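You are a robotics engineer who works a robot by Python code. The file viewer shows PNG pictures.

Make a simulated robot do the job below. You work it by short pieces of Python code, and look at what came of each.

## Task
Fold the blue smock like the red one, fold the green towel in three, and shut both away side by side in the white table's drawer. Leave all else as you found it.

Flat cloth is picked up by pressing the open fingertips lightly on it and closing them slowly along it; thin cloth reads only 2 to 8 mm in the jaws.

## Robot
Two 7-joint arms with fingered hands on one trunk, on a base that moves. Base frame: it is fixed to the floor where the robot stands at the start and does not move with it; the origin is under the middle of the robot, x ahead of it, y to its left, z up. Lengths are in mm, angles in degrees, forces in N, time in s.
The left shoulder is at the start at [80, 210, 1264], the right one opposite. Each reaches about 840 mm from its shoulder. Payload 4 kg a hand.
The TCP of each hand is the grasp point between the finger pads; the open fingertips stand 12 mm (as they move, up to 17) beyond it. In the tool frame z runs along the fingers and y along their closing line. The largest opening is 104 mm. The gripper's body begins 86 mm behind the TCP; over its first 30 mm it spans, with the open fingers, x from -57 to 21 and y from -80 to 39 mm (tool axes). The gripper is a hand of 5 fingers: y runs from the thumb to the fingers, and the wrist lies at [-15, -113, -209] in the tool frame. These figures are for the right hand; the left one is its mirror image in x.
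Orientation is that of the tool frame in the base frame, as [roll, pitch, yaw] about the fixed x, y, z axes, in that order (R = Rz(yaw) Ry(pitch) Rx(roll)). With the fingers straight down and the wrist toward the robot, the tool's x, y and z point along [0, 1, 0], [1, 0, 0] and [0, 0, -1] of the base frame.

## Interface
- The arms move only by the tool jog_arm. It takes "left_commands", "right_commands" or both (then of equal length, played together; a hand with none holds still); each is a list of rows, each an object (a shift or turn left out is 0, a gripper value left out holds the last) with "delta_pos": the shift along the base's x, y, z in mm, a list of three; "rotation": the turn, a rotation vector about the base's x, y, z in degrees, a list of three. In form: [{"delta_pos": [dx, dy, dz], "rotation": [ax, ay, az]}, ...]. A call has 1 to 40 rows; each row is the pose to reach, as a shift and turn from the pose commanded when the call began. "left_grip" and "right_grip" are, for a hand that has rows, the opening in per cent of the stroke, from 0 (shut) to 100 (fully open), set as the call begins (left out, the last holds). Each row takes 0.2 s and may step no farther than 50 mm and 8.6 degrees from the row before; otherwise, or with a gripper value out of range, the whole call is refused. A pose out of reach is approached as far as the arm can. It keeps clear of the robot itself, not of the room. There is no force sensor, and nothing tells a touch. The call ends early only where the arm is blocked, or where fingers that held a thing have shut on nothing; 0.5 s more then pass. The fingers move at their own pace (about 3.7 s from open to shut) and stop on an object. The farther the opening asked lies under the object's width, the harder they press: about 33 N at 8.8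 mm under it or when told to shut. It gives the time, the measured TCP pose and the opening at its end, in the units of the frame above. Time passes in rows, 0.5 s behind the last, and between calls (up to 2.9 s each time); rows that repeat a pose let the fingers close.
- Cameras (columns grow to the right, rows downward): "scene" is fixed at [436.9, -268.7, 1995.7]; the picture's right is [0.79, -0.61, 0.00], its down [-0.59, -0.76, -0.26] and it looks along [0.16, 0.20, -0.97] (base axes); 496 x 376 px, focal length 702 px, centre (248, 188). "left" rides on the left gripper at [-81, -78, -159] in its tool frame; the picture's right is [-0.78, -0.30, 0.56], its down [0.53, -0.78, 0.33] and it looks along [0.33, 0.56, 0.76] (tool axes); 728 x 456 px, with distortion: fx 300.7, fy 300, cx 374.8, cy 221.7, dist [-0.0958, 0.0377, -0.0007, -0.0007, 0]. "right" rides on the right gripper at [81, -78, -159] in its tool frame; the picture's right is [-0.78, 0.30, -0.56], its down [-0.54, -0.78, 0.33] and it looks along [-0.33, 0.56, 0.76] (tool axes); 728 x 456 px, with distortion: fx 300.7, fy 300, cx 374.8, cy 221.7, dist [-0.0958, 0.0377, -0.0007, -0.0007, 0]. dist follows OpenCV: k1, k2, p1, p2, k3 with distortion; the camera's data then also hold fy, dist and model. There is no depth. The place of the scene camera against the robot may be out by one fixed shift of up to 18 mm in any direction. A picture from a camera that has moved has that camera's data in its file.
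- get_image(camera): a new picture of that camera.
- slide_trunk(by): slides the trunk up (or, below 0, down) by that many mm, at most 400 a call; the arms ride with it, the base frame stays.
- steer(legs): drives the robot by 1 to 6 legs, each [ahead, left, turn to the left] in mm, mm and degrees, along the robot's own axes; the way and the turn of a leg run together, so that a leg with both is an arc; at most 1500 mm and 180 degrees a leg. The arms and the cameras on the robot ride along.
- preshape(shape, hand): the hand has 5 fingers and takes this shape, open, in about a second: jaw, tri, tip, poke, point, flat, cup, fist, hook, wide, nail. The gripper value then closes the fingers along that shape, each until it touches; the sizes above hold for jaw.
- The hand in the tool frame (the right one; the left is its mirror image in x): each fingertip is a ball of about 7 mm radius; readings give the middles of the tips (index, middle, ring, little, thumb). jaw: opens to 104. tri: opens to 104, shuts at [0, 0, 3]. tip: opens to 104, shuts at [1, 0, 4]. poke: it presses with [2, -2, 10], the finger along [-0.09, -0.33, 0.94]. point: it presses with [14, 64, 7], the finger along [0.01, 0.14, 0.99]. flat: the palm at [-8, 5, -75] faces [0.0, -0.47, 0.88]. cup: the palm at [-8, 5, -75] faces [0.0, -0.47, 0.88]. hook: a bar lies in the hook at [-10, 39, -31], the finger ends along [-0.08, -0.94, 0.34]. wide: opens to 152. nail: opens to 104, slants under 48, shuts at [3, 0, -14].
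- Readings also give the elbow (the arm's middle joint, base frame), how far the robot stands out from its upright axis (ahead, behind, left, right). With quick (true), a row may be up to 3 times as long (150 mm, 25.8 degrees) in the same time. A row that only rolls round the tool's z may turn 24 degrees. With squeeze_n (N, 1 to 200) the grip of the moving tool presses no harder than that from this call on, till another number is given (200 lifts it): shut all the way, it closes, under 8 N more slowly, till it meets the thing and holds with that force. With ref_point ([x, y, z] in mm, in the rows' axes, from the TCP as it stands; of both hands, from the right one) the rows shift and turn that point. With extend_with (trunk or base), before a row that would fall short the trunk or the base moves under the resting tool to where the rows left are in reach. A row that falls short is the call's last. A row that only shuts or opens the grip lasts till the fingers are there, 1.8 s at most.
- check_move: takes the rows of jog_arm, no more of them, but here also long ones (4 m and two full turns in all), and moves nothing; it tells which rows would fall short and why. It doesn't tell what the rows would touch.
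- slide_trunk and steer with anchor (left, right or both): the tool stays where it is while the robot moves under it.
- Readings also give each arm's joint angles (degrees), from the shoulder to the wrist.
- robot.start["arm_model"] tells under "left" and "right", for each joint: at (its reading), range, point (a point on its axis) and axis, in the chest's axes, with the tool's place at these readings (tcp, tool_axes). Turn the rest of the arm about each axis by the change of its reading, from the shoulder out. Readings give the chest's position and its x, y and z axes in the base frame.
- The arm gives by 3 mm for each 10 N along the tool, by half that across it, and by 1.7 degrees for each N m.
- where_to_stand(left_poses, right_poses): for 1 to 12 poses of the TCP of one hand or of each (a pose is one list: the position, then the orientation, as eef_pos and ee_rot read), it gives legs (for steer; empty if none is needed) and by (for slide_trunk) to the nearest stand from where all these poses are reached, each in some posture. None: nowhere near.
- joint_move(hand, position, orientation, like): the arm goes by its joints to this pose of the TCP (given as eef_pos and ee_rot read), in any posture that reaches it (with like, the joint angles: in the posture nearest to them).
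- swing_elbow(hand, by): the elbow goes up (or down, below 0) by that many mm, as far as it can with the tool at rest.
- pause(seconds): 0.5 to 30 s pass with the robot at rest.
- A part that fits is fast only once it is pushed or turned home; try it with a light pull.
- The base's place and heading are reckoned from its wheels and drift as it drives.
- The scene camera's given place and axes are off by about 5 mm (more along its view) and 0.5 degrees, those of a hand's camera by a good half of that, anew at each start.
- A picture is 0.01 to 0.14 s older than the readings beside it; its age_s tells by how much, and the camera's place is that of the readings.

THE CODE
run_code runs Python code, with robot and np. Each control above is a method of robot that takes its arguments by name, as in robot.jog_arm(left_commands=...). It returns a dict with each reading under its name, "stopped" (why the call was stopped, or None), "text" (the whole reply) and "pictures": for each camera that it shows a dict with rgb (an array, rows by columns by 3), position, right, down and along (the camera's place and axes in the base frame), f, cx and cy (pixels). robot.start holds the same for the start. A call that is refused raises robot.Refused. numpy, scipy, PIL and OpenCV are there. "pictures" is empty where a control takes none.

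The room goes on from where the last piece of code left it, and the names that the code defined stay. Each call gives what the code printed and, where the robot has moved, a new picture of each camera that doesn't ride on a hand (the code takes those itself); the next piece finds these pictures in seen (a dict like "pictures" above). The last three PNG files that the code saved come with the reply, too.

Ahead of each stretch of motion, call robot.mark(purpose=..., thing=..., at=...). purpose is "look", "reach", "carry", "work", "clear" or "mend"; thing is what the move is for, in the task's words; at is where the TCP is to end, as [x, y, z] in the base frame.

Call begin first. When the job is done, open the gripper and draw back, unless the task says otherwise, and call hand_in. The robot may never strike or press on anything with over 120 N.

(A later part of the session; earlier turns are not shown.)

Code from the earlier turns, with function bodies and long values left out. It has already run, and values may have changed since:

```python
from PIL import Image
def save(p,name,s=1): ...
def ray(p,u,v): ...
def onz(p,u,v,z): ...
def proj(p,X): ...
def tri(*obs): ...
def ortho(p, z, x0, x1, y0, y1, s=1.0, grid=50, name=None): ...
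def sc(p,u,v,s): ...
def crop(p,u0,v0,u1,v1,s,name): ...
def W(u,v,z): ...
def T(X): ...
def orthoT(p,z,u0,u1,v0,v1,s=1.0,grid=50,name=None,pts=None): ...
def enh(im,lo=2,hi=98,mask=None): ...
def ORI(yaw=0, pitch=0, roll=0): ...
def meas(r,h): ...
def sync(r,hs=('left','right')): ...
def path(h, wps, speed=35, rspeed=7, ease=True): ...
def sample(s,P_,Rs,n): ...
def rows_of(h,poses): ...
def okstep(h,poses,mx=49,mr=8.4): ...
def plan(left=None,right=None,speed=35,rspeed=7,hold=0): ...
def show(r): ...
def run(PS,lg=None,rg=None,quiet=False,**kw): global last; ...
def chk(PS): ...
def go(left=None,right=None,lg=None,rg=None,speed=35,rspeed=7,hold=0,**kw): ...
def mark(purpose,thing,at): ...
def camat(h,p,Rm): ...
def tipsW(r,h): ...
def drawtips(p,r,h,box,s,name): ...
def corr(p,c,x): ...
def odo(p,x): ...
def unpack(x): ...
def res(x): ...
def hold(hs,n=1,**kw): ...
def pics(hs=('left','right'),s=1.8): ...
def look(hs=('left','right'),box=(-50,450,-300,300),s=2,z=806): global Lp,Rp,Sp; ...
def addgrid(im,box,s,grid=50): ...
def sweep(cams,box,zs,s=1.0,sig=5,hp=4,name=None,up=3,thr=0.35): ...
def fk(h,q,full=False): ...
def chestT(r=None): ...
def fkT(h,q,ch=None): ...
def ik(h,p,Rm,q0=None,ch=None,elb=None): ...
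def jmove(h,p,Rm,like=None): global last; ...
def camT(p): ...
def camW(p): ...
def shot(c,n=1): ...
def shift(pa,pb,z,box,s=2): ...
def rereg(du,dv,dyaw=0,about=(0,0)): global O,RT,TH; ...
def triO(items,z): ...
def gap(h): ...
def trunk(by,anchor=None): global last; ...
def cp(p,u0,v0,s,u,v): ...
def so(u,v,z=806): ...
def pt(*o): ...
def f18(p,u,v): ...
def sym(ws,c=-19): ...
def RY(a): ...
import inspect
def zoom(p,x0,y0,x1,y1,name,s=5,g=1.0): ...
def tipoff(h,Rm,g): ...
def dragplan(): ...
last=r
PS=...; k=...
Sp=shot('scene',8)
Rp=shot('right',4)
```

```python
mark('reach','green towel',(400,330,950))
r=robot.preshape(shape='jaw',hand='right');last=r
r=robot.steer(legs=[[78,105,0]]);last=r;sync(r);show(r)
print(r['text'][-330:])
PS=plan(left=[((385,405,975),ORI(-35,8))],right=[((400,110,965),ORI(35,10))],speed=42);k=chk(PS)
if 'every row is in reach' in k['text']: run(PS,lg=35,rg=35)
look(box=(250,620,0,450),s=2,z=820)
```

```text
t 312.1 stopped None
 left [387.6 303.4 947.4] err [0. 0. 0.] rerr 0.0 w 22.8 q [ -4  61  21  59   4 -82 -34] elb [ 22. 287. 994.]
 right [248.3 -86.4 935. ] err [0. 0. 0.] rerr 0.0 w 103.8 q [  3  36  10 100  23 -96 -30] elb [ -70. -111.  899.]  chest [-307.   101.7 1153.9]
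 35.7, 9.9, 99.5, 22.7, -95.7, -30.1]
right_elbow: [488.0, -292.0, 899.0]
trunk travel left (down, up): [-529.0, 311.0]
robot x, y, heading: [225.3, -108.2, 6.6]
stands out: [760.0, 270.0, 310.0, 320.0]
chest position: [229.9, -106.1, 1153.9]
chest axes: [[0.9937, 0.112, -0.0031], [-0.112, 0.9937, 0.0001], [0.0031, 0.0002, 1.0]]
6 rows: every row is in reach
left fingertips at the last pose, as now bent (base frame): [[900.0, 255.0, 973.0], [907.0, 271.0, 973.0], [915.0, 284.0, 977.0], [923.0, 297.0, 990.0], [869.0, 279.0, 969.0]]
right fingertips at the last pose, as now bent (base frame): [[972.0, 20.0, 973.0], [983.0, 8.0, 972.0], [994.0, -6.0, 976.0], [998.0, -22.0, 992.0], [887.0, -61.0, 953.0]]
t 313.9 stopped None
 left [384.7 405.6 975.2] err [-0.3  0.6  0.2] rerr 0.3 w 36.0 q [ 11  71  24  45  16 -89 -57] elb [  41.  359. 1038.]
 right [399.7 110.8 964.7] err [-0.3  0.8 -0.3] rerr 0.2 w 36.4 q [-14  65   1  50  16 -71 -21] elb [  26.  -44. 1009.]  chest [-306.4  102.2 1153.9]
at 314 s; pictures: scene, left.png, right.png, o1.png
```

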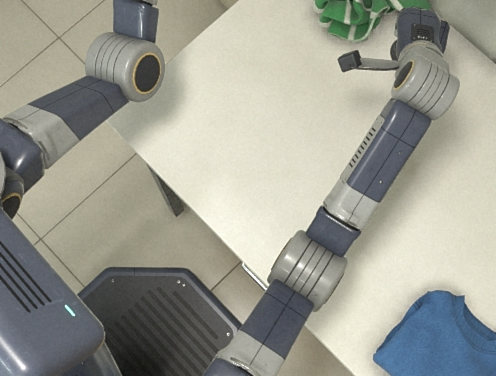

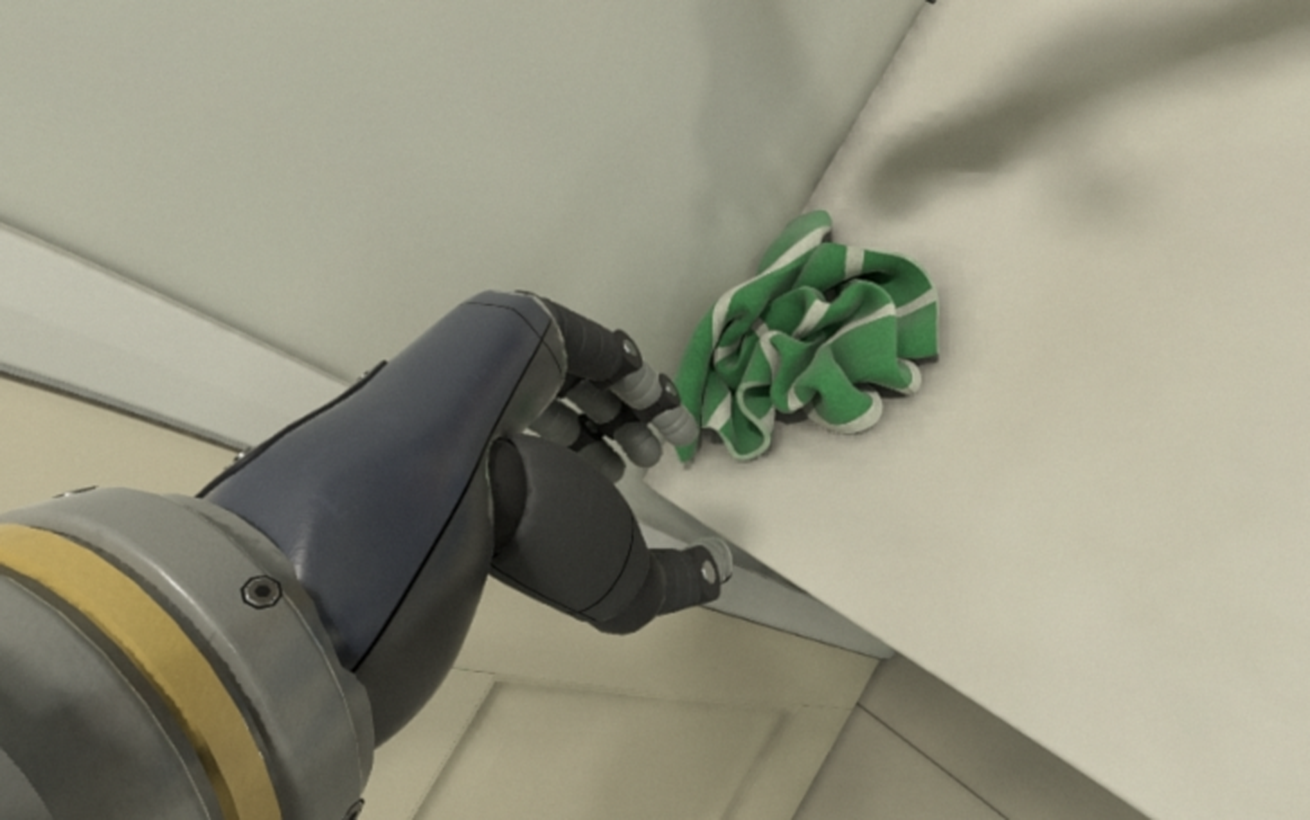

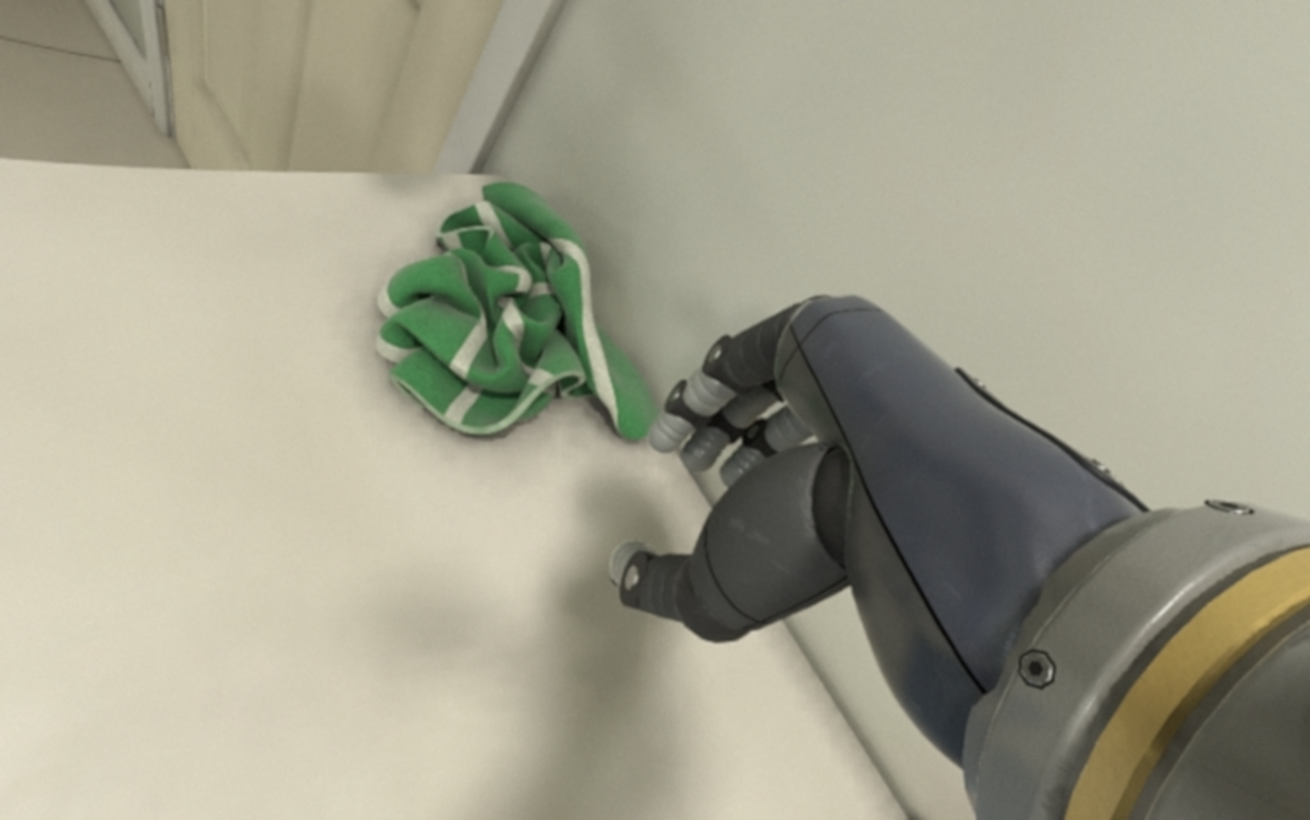

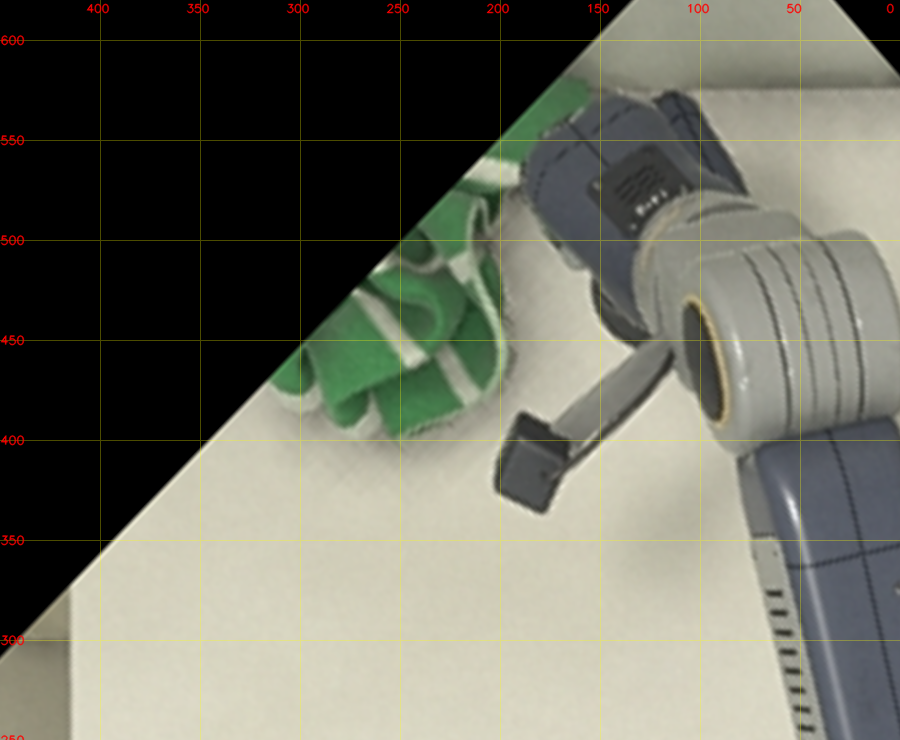

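```python
Lp=shot('left',8);Rp=shot('right',8);Sp=shot('scene',8)
zoom(Lp,360,105,535,275,'a.png',6.5,0.75);zoom(Rp,200,90,375,255,'b.png',6.5,0.75)
TL0,TR0,TS0=Lp,Rp,Sp
box=(380,600,130,420)
Z,C=sweep([Lp,Rp],box,np.arange(800,890,1.0),sig=4,name='h.png',thr=0.3,up=4)
```

```text
at 314 s; pictures: a.png, b.png, h.png
```

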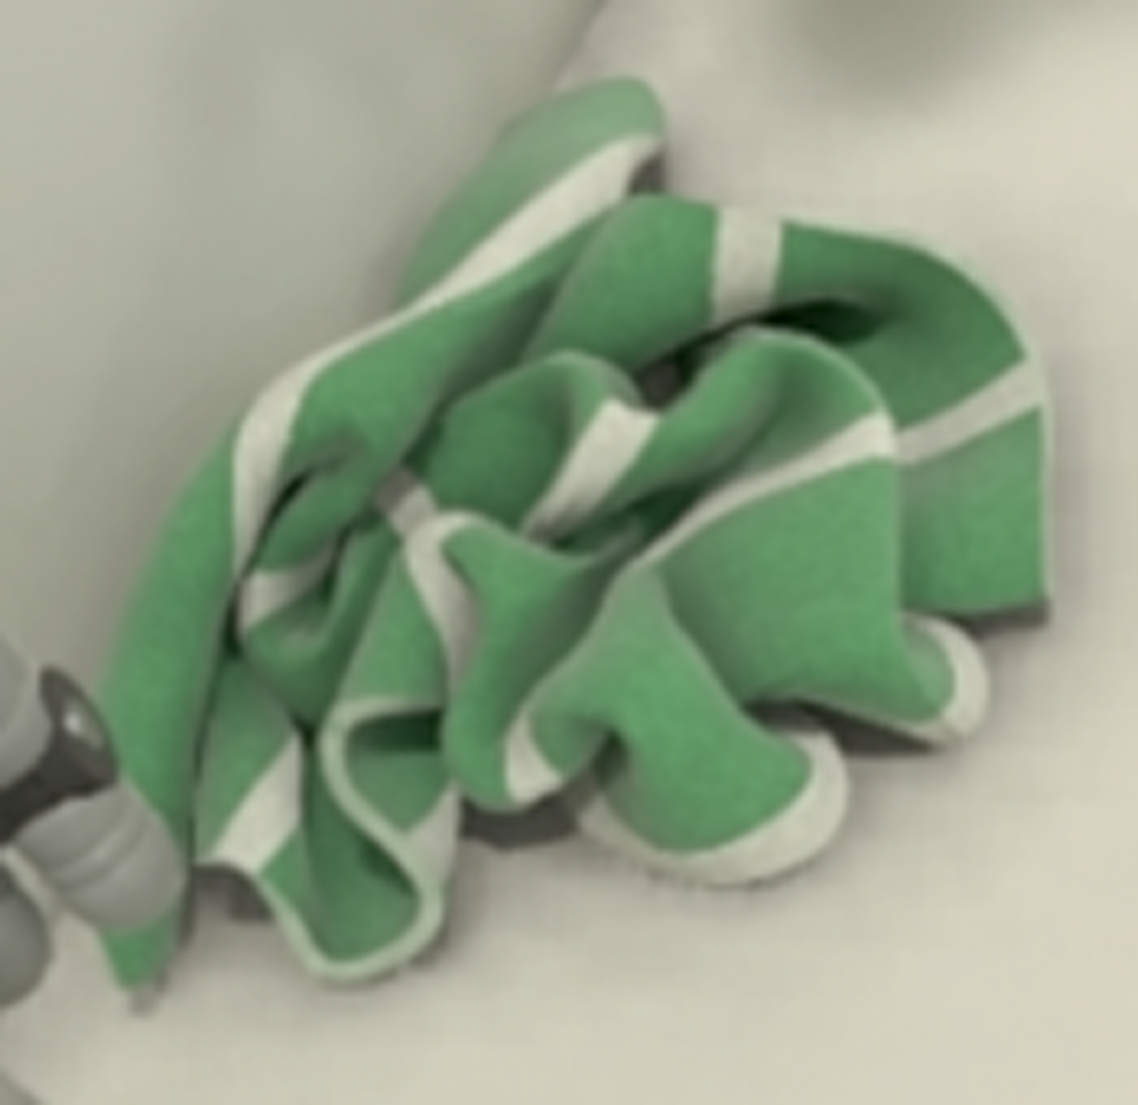

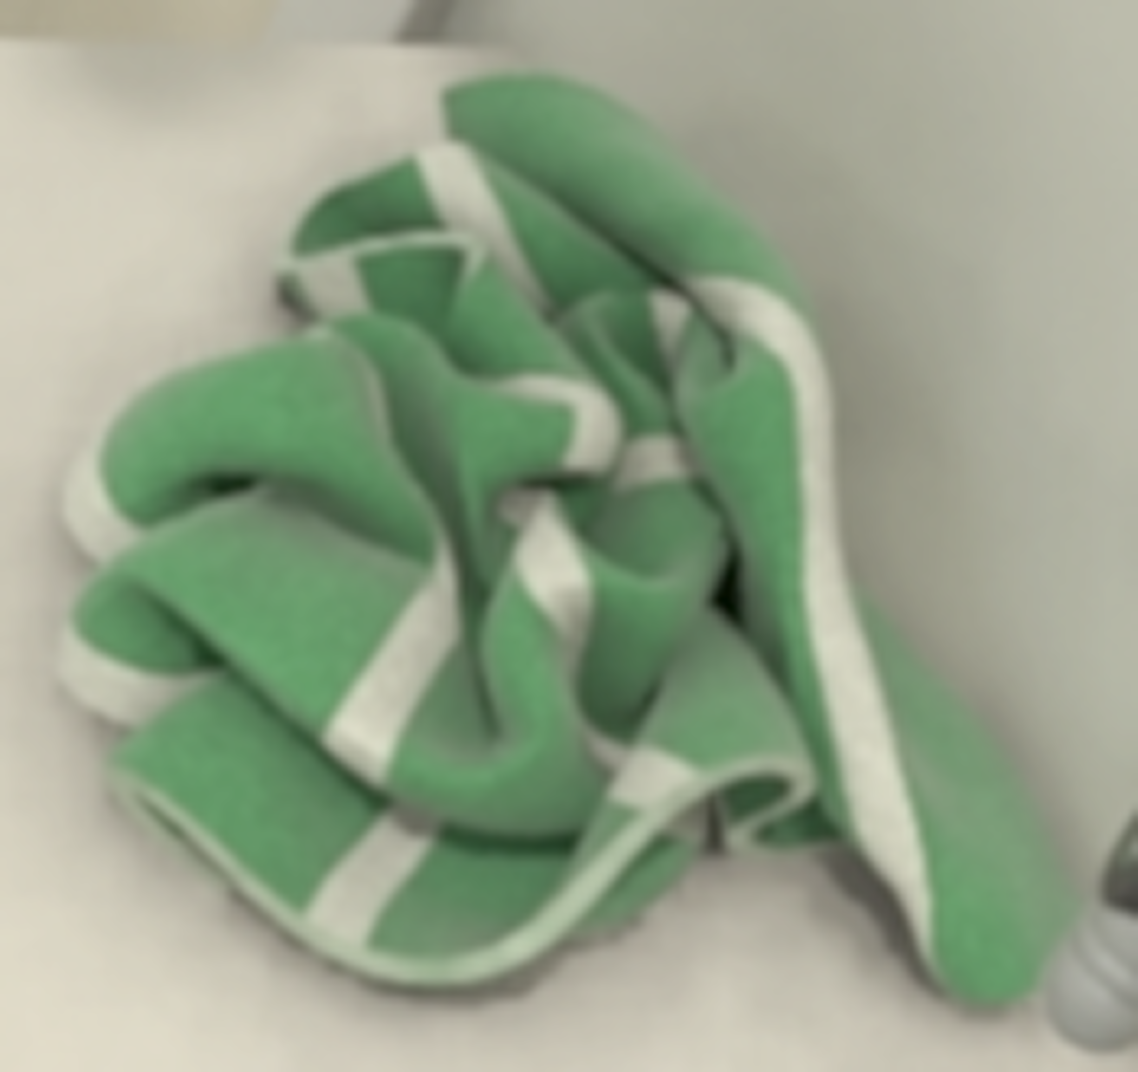

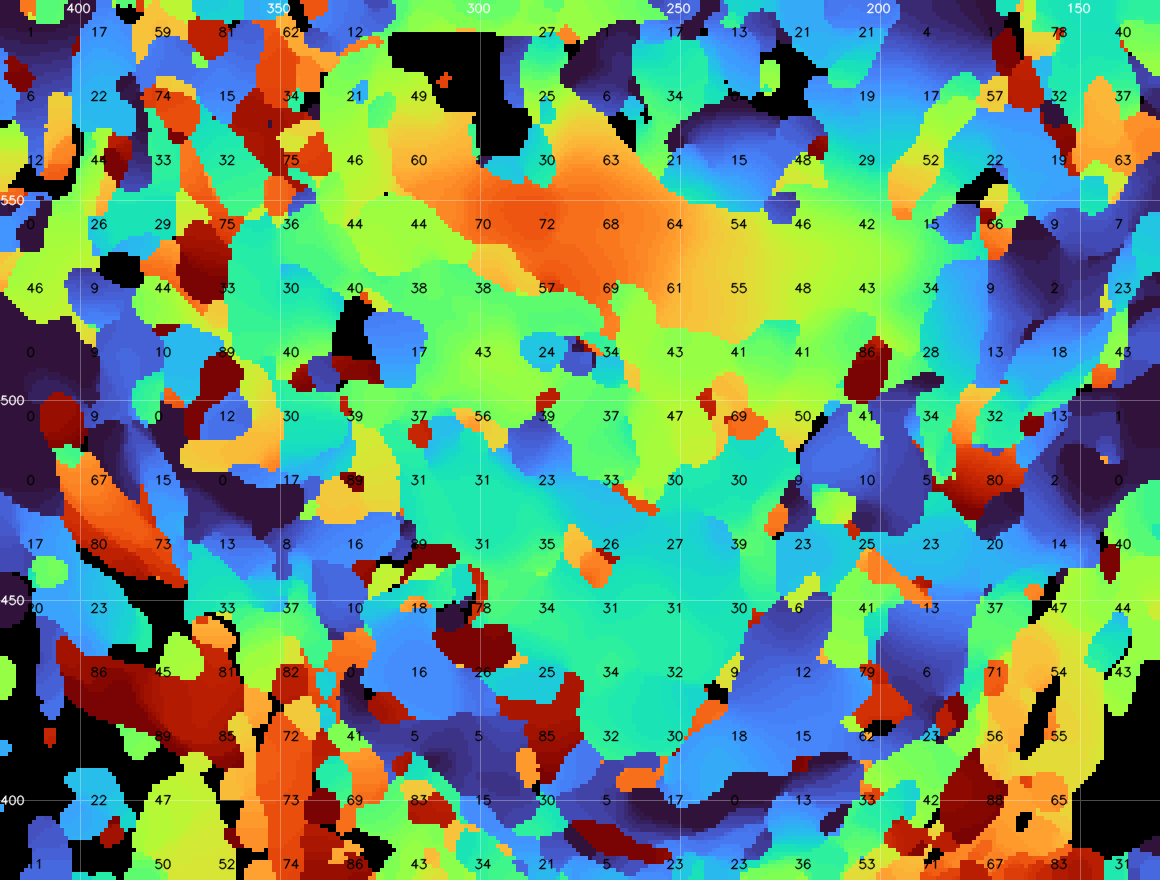

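```python
mark('reach','green towel',(475,405,975))
r=robot.steer(legs=[[88,0,0]]);last=r;sync(r);show(r)
PS=plan(left=[((470,440,915),ORI(-40,18))],right=[((480,95,905),ORI(42,18))],speed=30);k=chk(PS)
if 'every row is in reach' in k['text']: run(PS)
look(box=(250,620,0,450),s=2,z=820)
```

```text
t 315.7 stopped None
 left [469.9 407.1 974.9] err [0. 0. 0.] rerr 0.0 w 36.0 q [ 11  71  24  45  15 -89 -57] elb [ 126.  359. 1038.]
 right [485.2 112.1 965.4] err [0. 0. 0.] rerr 0.0 w 36.8 q [-13  65   1  50  16 -71 -21] elb [ 112.  -44. 1009.]  chest [-221.2  103.2 1153.9]
3 rows: every row is in reach
left fingertips at the last pose, as now bent (base frame): [[984.0, 294.0, 919.0], [994.0, 308.0, 919.0], [1003.0, 322.0, 923.0], [1009.0, 335.0, 935.0], [947.0, 326.0, 904.0]]
right fingertips at the last pose, as now bent (base frame): [[1025.0, -8.0, 909.0], [1037.0, -19.0, 909.0], [1050.0, -30.0, 913.0], [1060.0, -42.0, 925.0], [997.0, -48.0, 894.0]]
t 316.9 stopped None
 left [470.5 440.  914.7] err [ 0.5 -0.  -0.3] rerr 0.2 w 36.1 q [ 17  66  30  38  26 -83 -74] elb [ 110.  384. 1015.]
 right [479.4  94.3 904.8] err [-0.6 -0.7 -0.2] rerr 0.1 w 36.8 q [-10  53   5  55  28 -63 -38] elb [ 80. -63. 959.]  chest [-221.5  103.  1153.9]
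at 317 s; pictures: scene, left.png, right.png, o1.png
```

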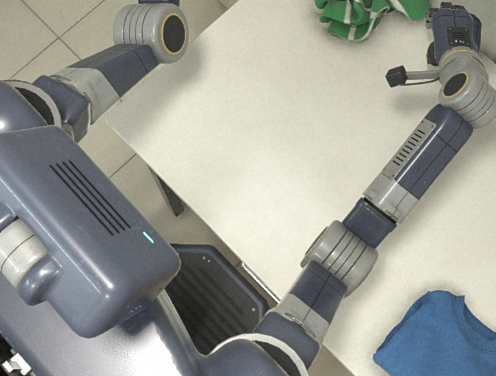

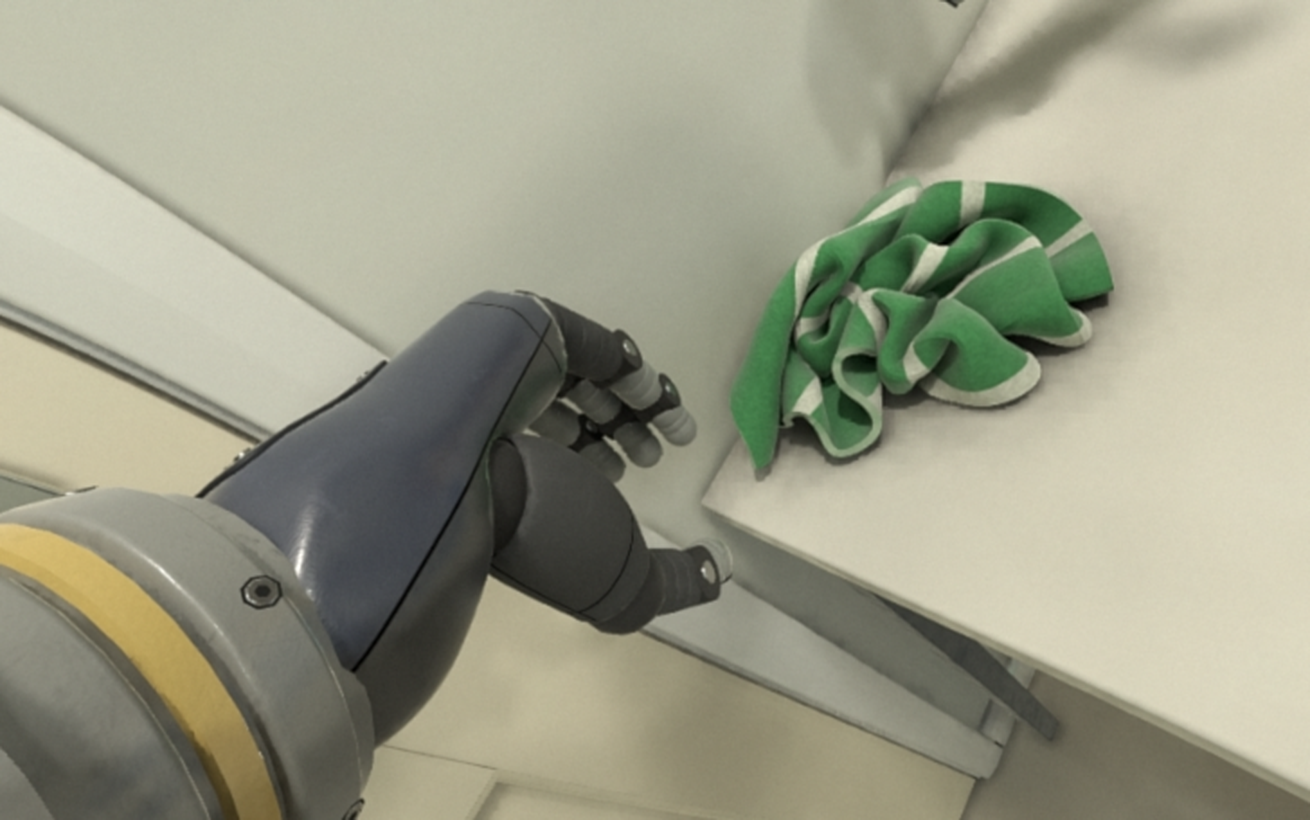

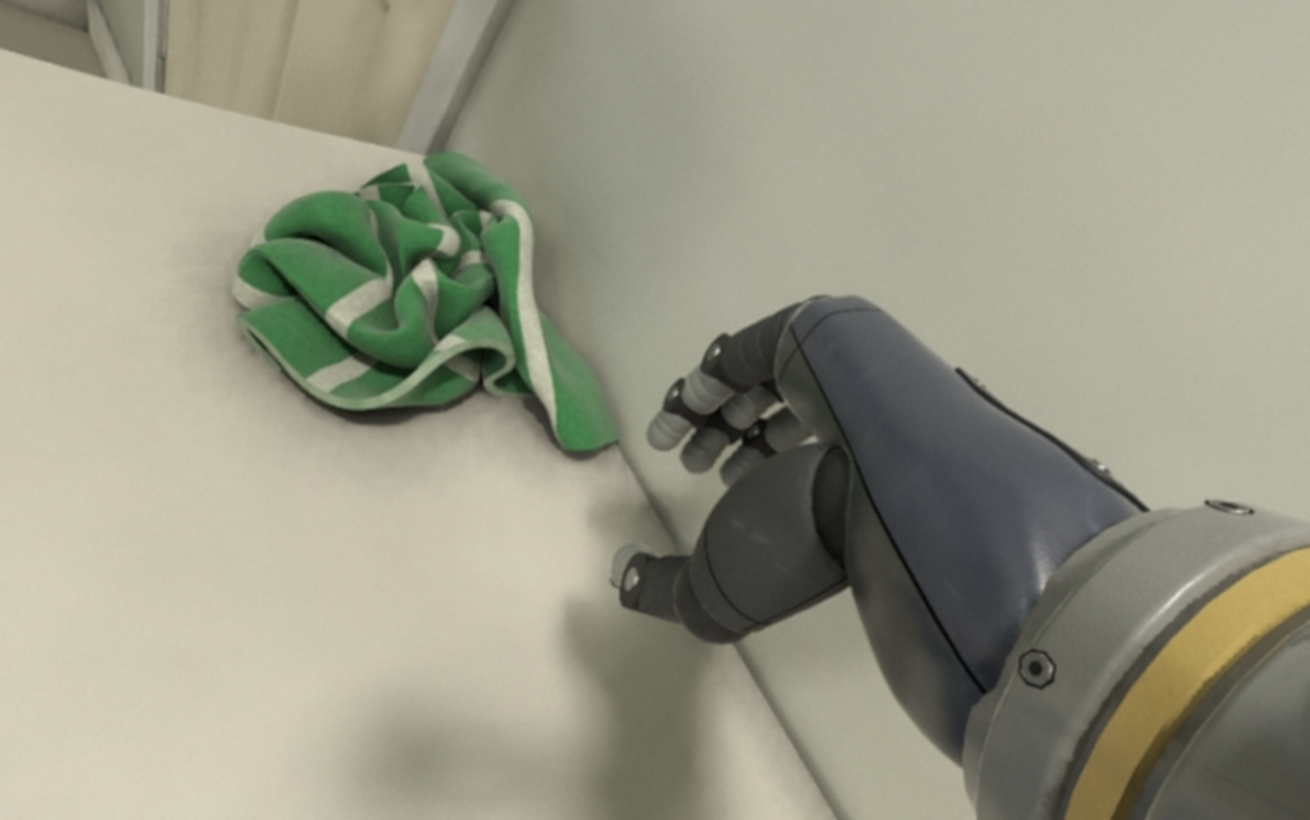

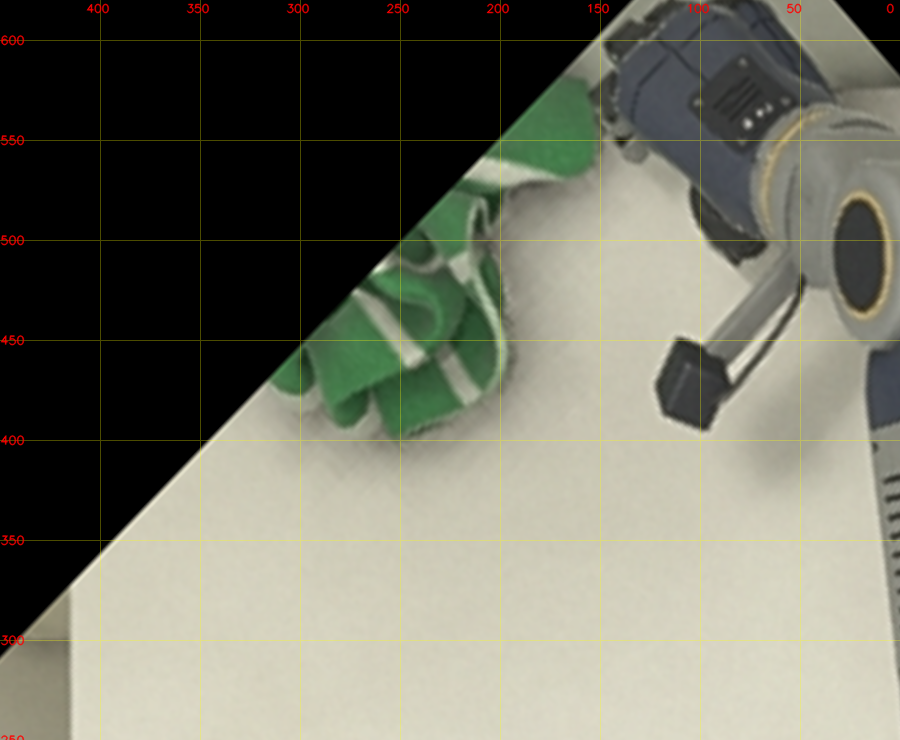

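```python
Lp=shot('left',8);Rp=shot('right',8);Sp=shot('scene',8)
TL1,TR1=Lp,Rp
zoom(Lp,390,130,520,275,'a.png',8,0.7);zoom(Rp,240,130,360,270,'b.png',8,0.7)
box=(470,600,130,420)
ims=[orthoT(p,812,*box,3) for p in (TL1,TL0,TR0,TR1)]
Image.fromarray(np.vstack([np.hstack(ims[:2]),np.hstack(ims[2:])])).save('h.png')
# wall / table edges
for nm,p,px in (('wall R',Rp,[(660,520),(780,720)]),('wall L',Lp,[(930,110),(720,470)]),('left edge',Lp,[(900,608),(1200,745)])):
    print(nm,[T(onz(p,x/1.8,y/1.8,801)).round(0) for x,y in px])
```

```text
wall R [array([585., 101., 801.]), array([587., -33., 801.])]
wall L [array([581.,  44., 801.]), array([581., 400., 801.])]
left edge [array([435., 429., 801.]), array([337., 427., 801.])]
at 317 s; pictures: a.png, b.png, h.png
```

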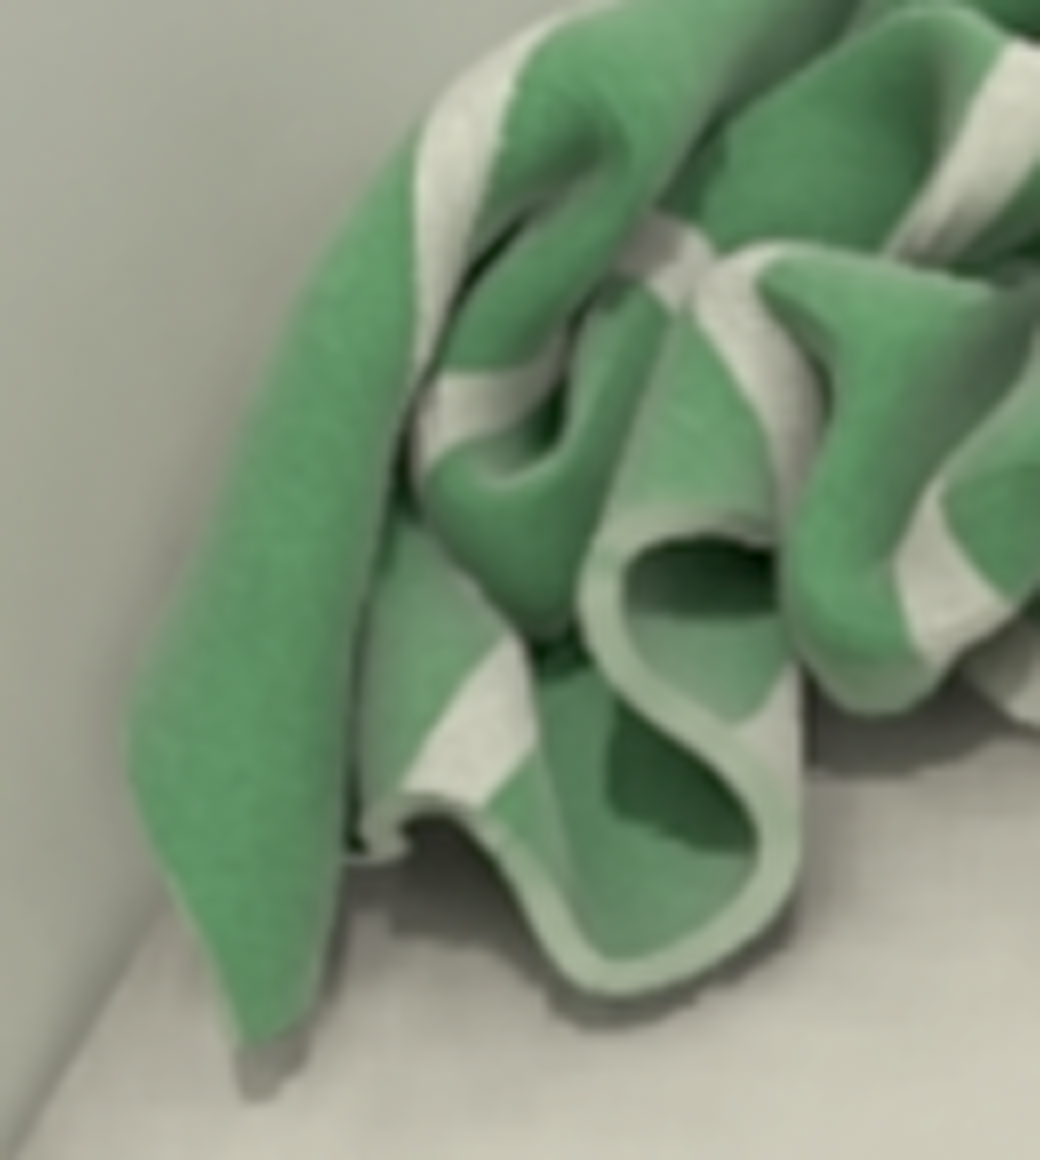

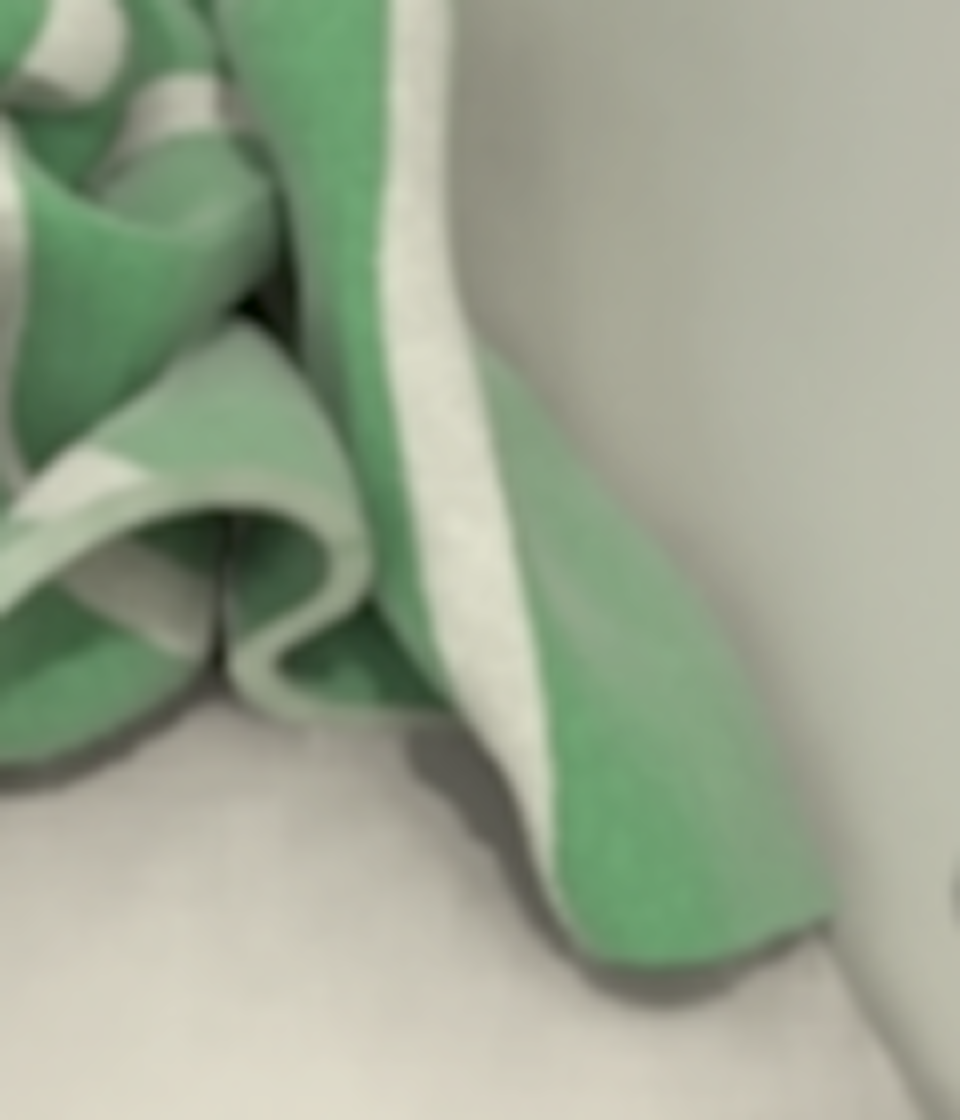

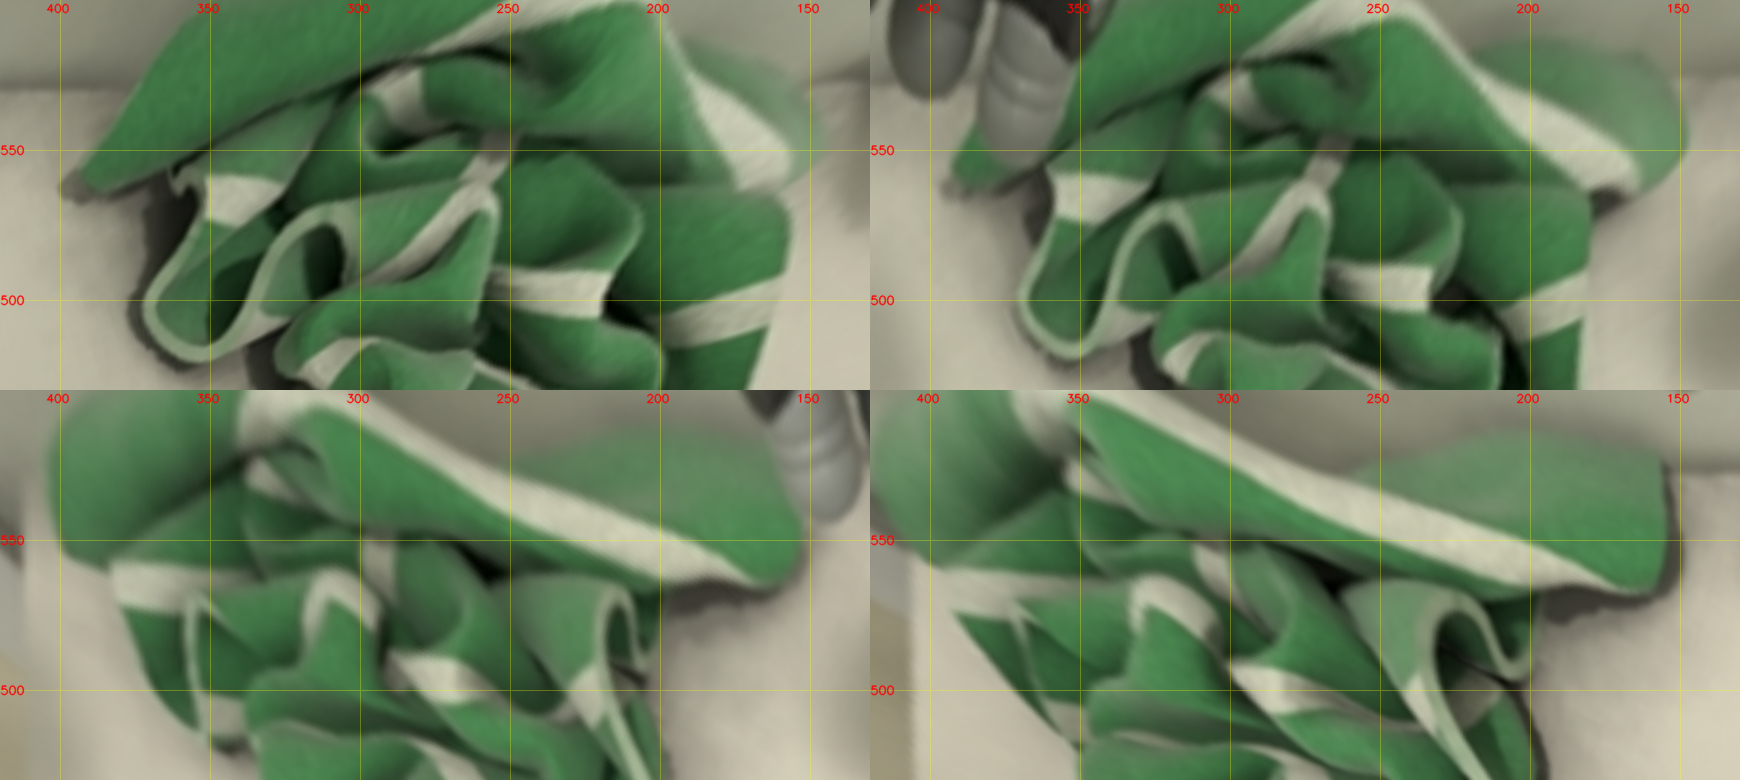

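```python
print('left tip');pt((TL1,421.3,260.3),(TL0,380.8,257.0));pt((TL1,421.3,260.3),(TL0,380.8,257.0),(TR0,200+443/6.5,90+92/6.5))
print('right corner');pt((TR1,240+832/8,130+905/8),(TS0,300+1050/8,45/8))
print('stripe top');pt((TL1,390+470/8,130+90/8),(TL0,360+262/6.5,105+410/6.5),(TR0,200+790/6.5,90+310/6.5))
box=(500,600,140,420)
Z,C=sweep([TR1,TR0,TS0],box,np.arange(800,880,1.0),sig=4,name='a.png',thr=0.3,up=4)
Z,C=sweep([TL1,TL0],box,np.arange(800,880,1.0),sig=4,name='b.png',thr=0.3,up=4)
ims=[np.hstack([orthoT(p,z,520,600,300,420,3) for p in (TL1,TL0,TR0,TR1)]) for z in (815,825,835,845)]
Image.fromarray(np.vstack(ims)).save('h.png')
```

```text
left tip
[545.  391.9 807.2] [0.6, 0.6]
[539.9 393.  814.5] [1.1, 2.0, 2.5]
right corner
[589.5 160.4 801.7] [0.8, 0.8]
stripe top
[533.  282.8 874.1] [1.9, 0.5, 2.1]
at 317 s; pictures: a.png, b.png, h.png
```

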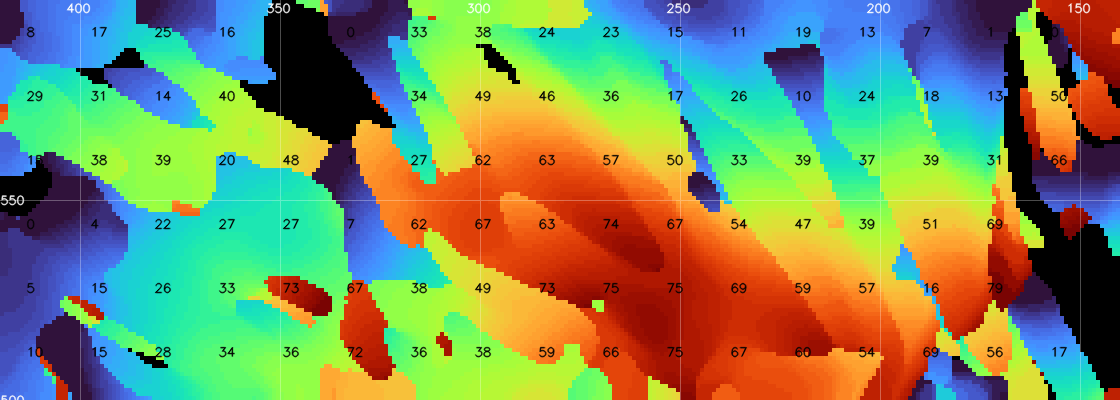

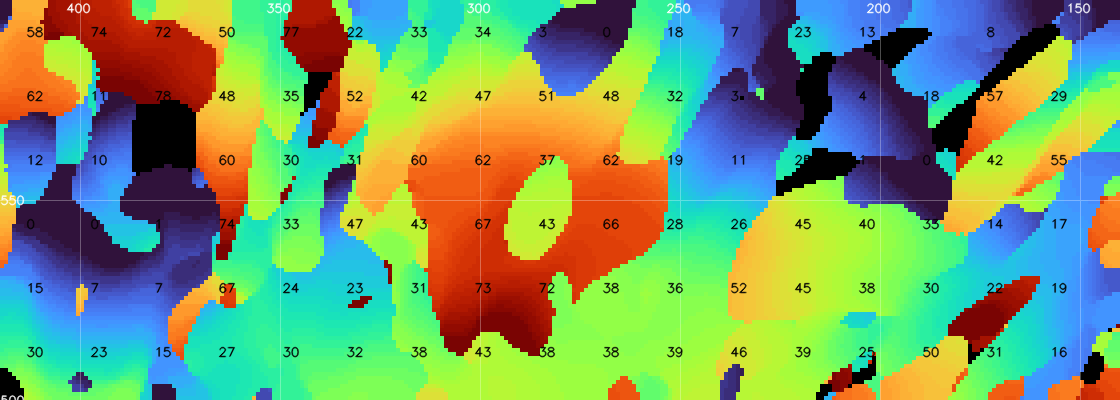

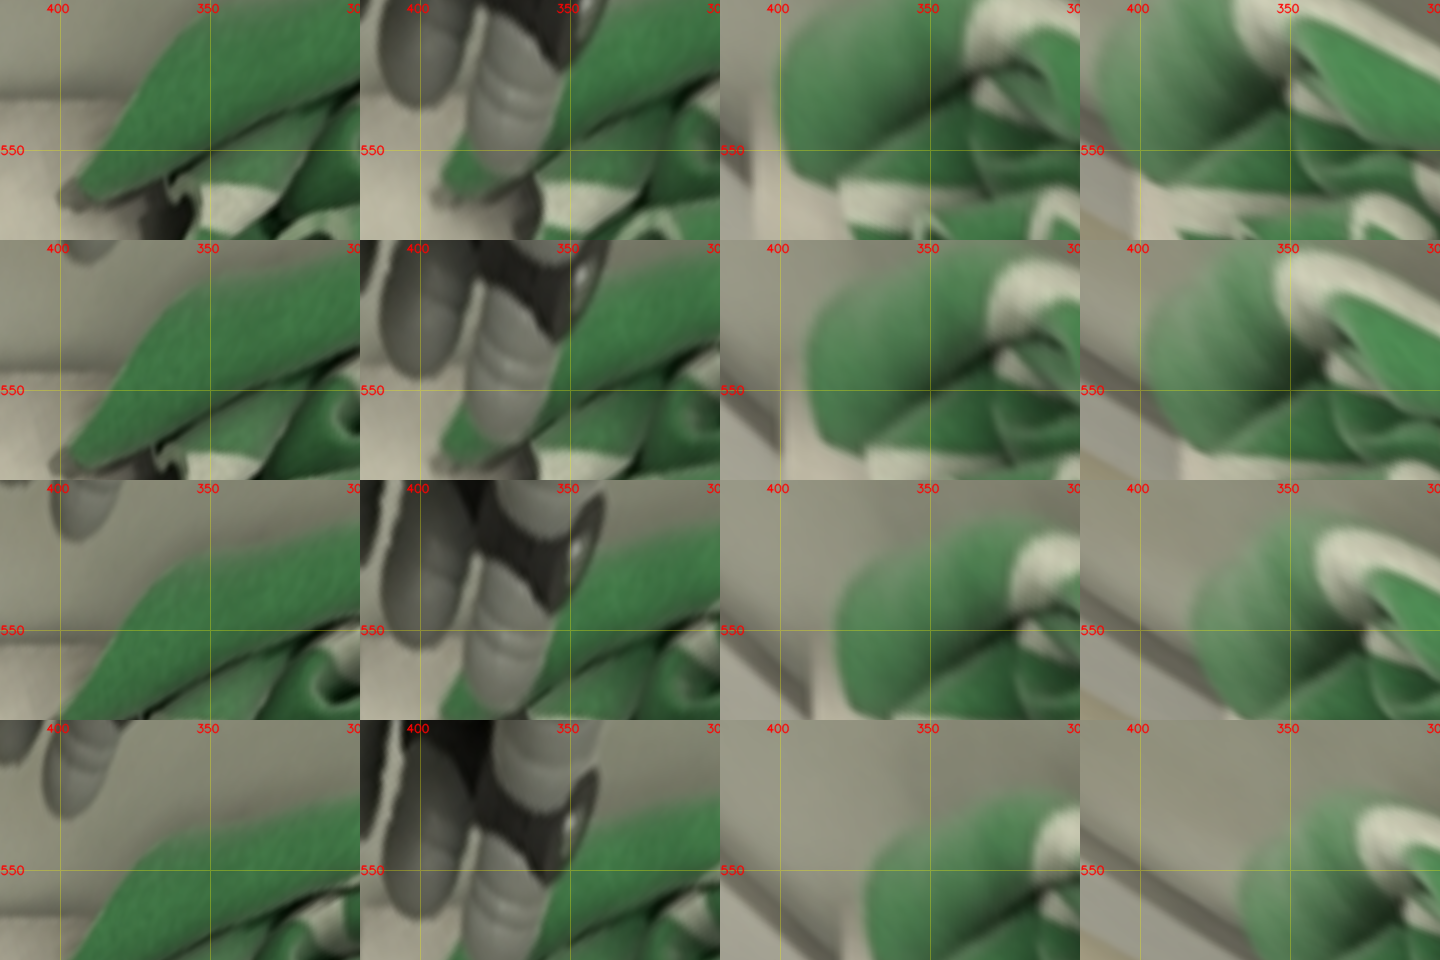

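```python
RL=ORI(-10,34);RR=ORI(8,35)
PS=plan(left=[((520,385,885),ORI(-15,32),25),((543,377,850),RL,14),((547,376,827),RL,8)],right=[((522,160,885),ORI(14,33),25),((543,174,850),RR,14),((547,175,826),RR,8)])
k=chk(PS)
if 'every row is in reach' in k['text']:
    mark('reach','green towel',(547,376,827))
    run(PS,lg=36,rg=36)
    look(box=(250,620,0,450),s=2,z=820)
```

```text
11 rows: every row is in reach
left fingertips at the last pose, as now bent (base frame): [[1073.0, 250.0, 838.0], [1074.0, 267.0, 838.0], [1074.0, 284.0, 841.0], [1069.0, 298.0, 853.0], [1030.0, 258.0, 810.0]]
right fingertips at the last pose, as now bent (base frame): [[1091.0, 68.0, 837.0], [1095.0, 51.0, 837.0], [1098.0, 35.0, 841.0], [1097.0, 19.0, 852.0], [1052.0, 52.0, 809.0]]
t 319.6 stopped None
 left [546.9 376.3 826.4] err [-0.1  0.3 -0.6] rerr 0.4 w 37.0 q [ -1  49  38  43  36 -36 -70] elb [ 68. 297. 945.]
 right [547.6 175.5 826.1] err [0.6 0.5 0.1] rerr 0.2 w 37.9 q [-29  56  15  24 -77 -17  68] elb [ 60.  15. 971.]  chest [-222.2  103.2 1154. ]
at 320 s; pictures: scene, left.png, right.png, o1.png
```

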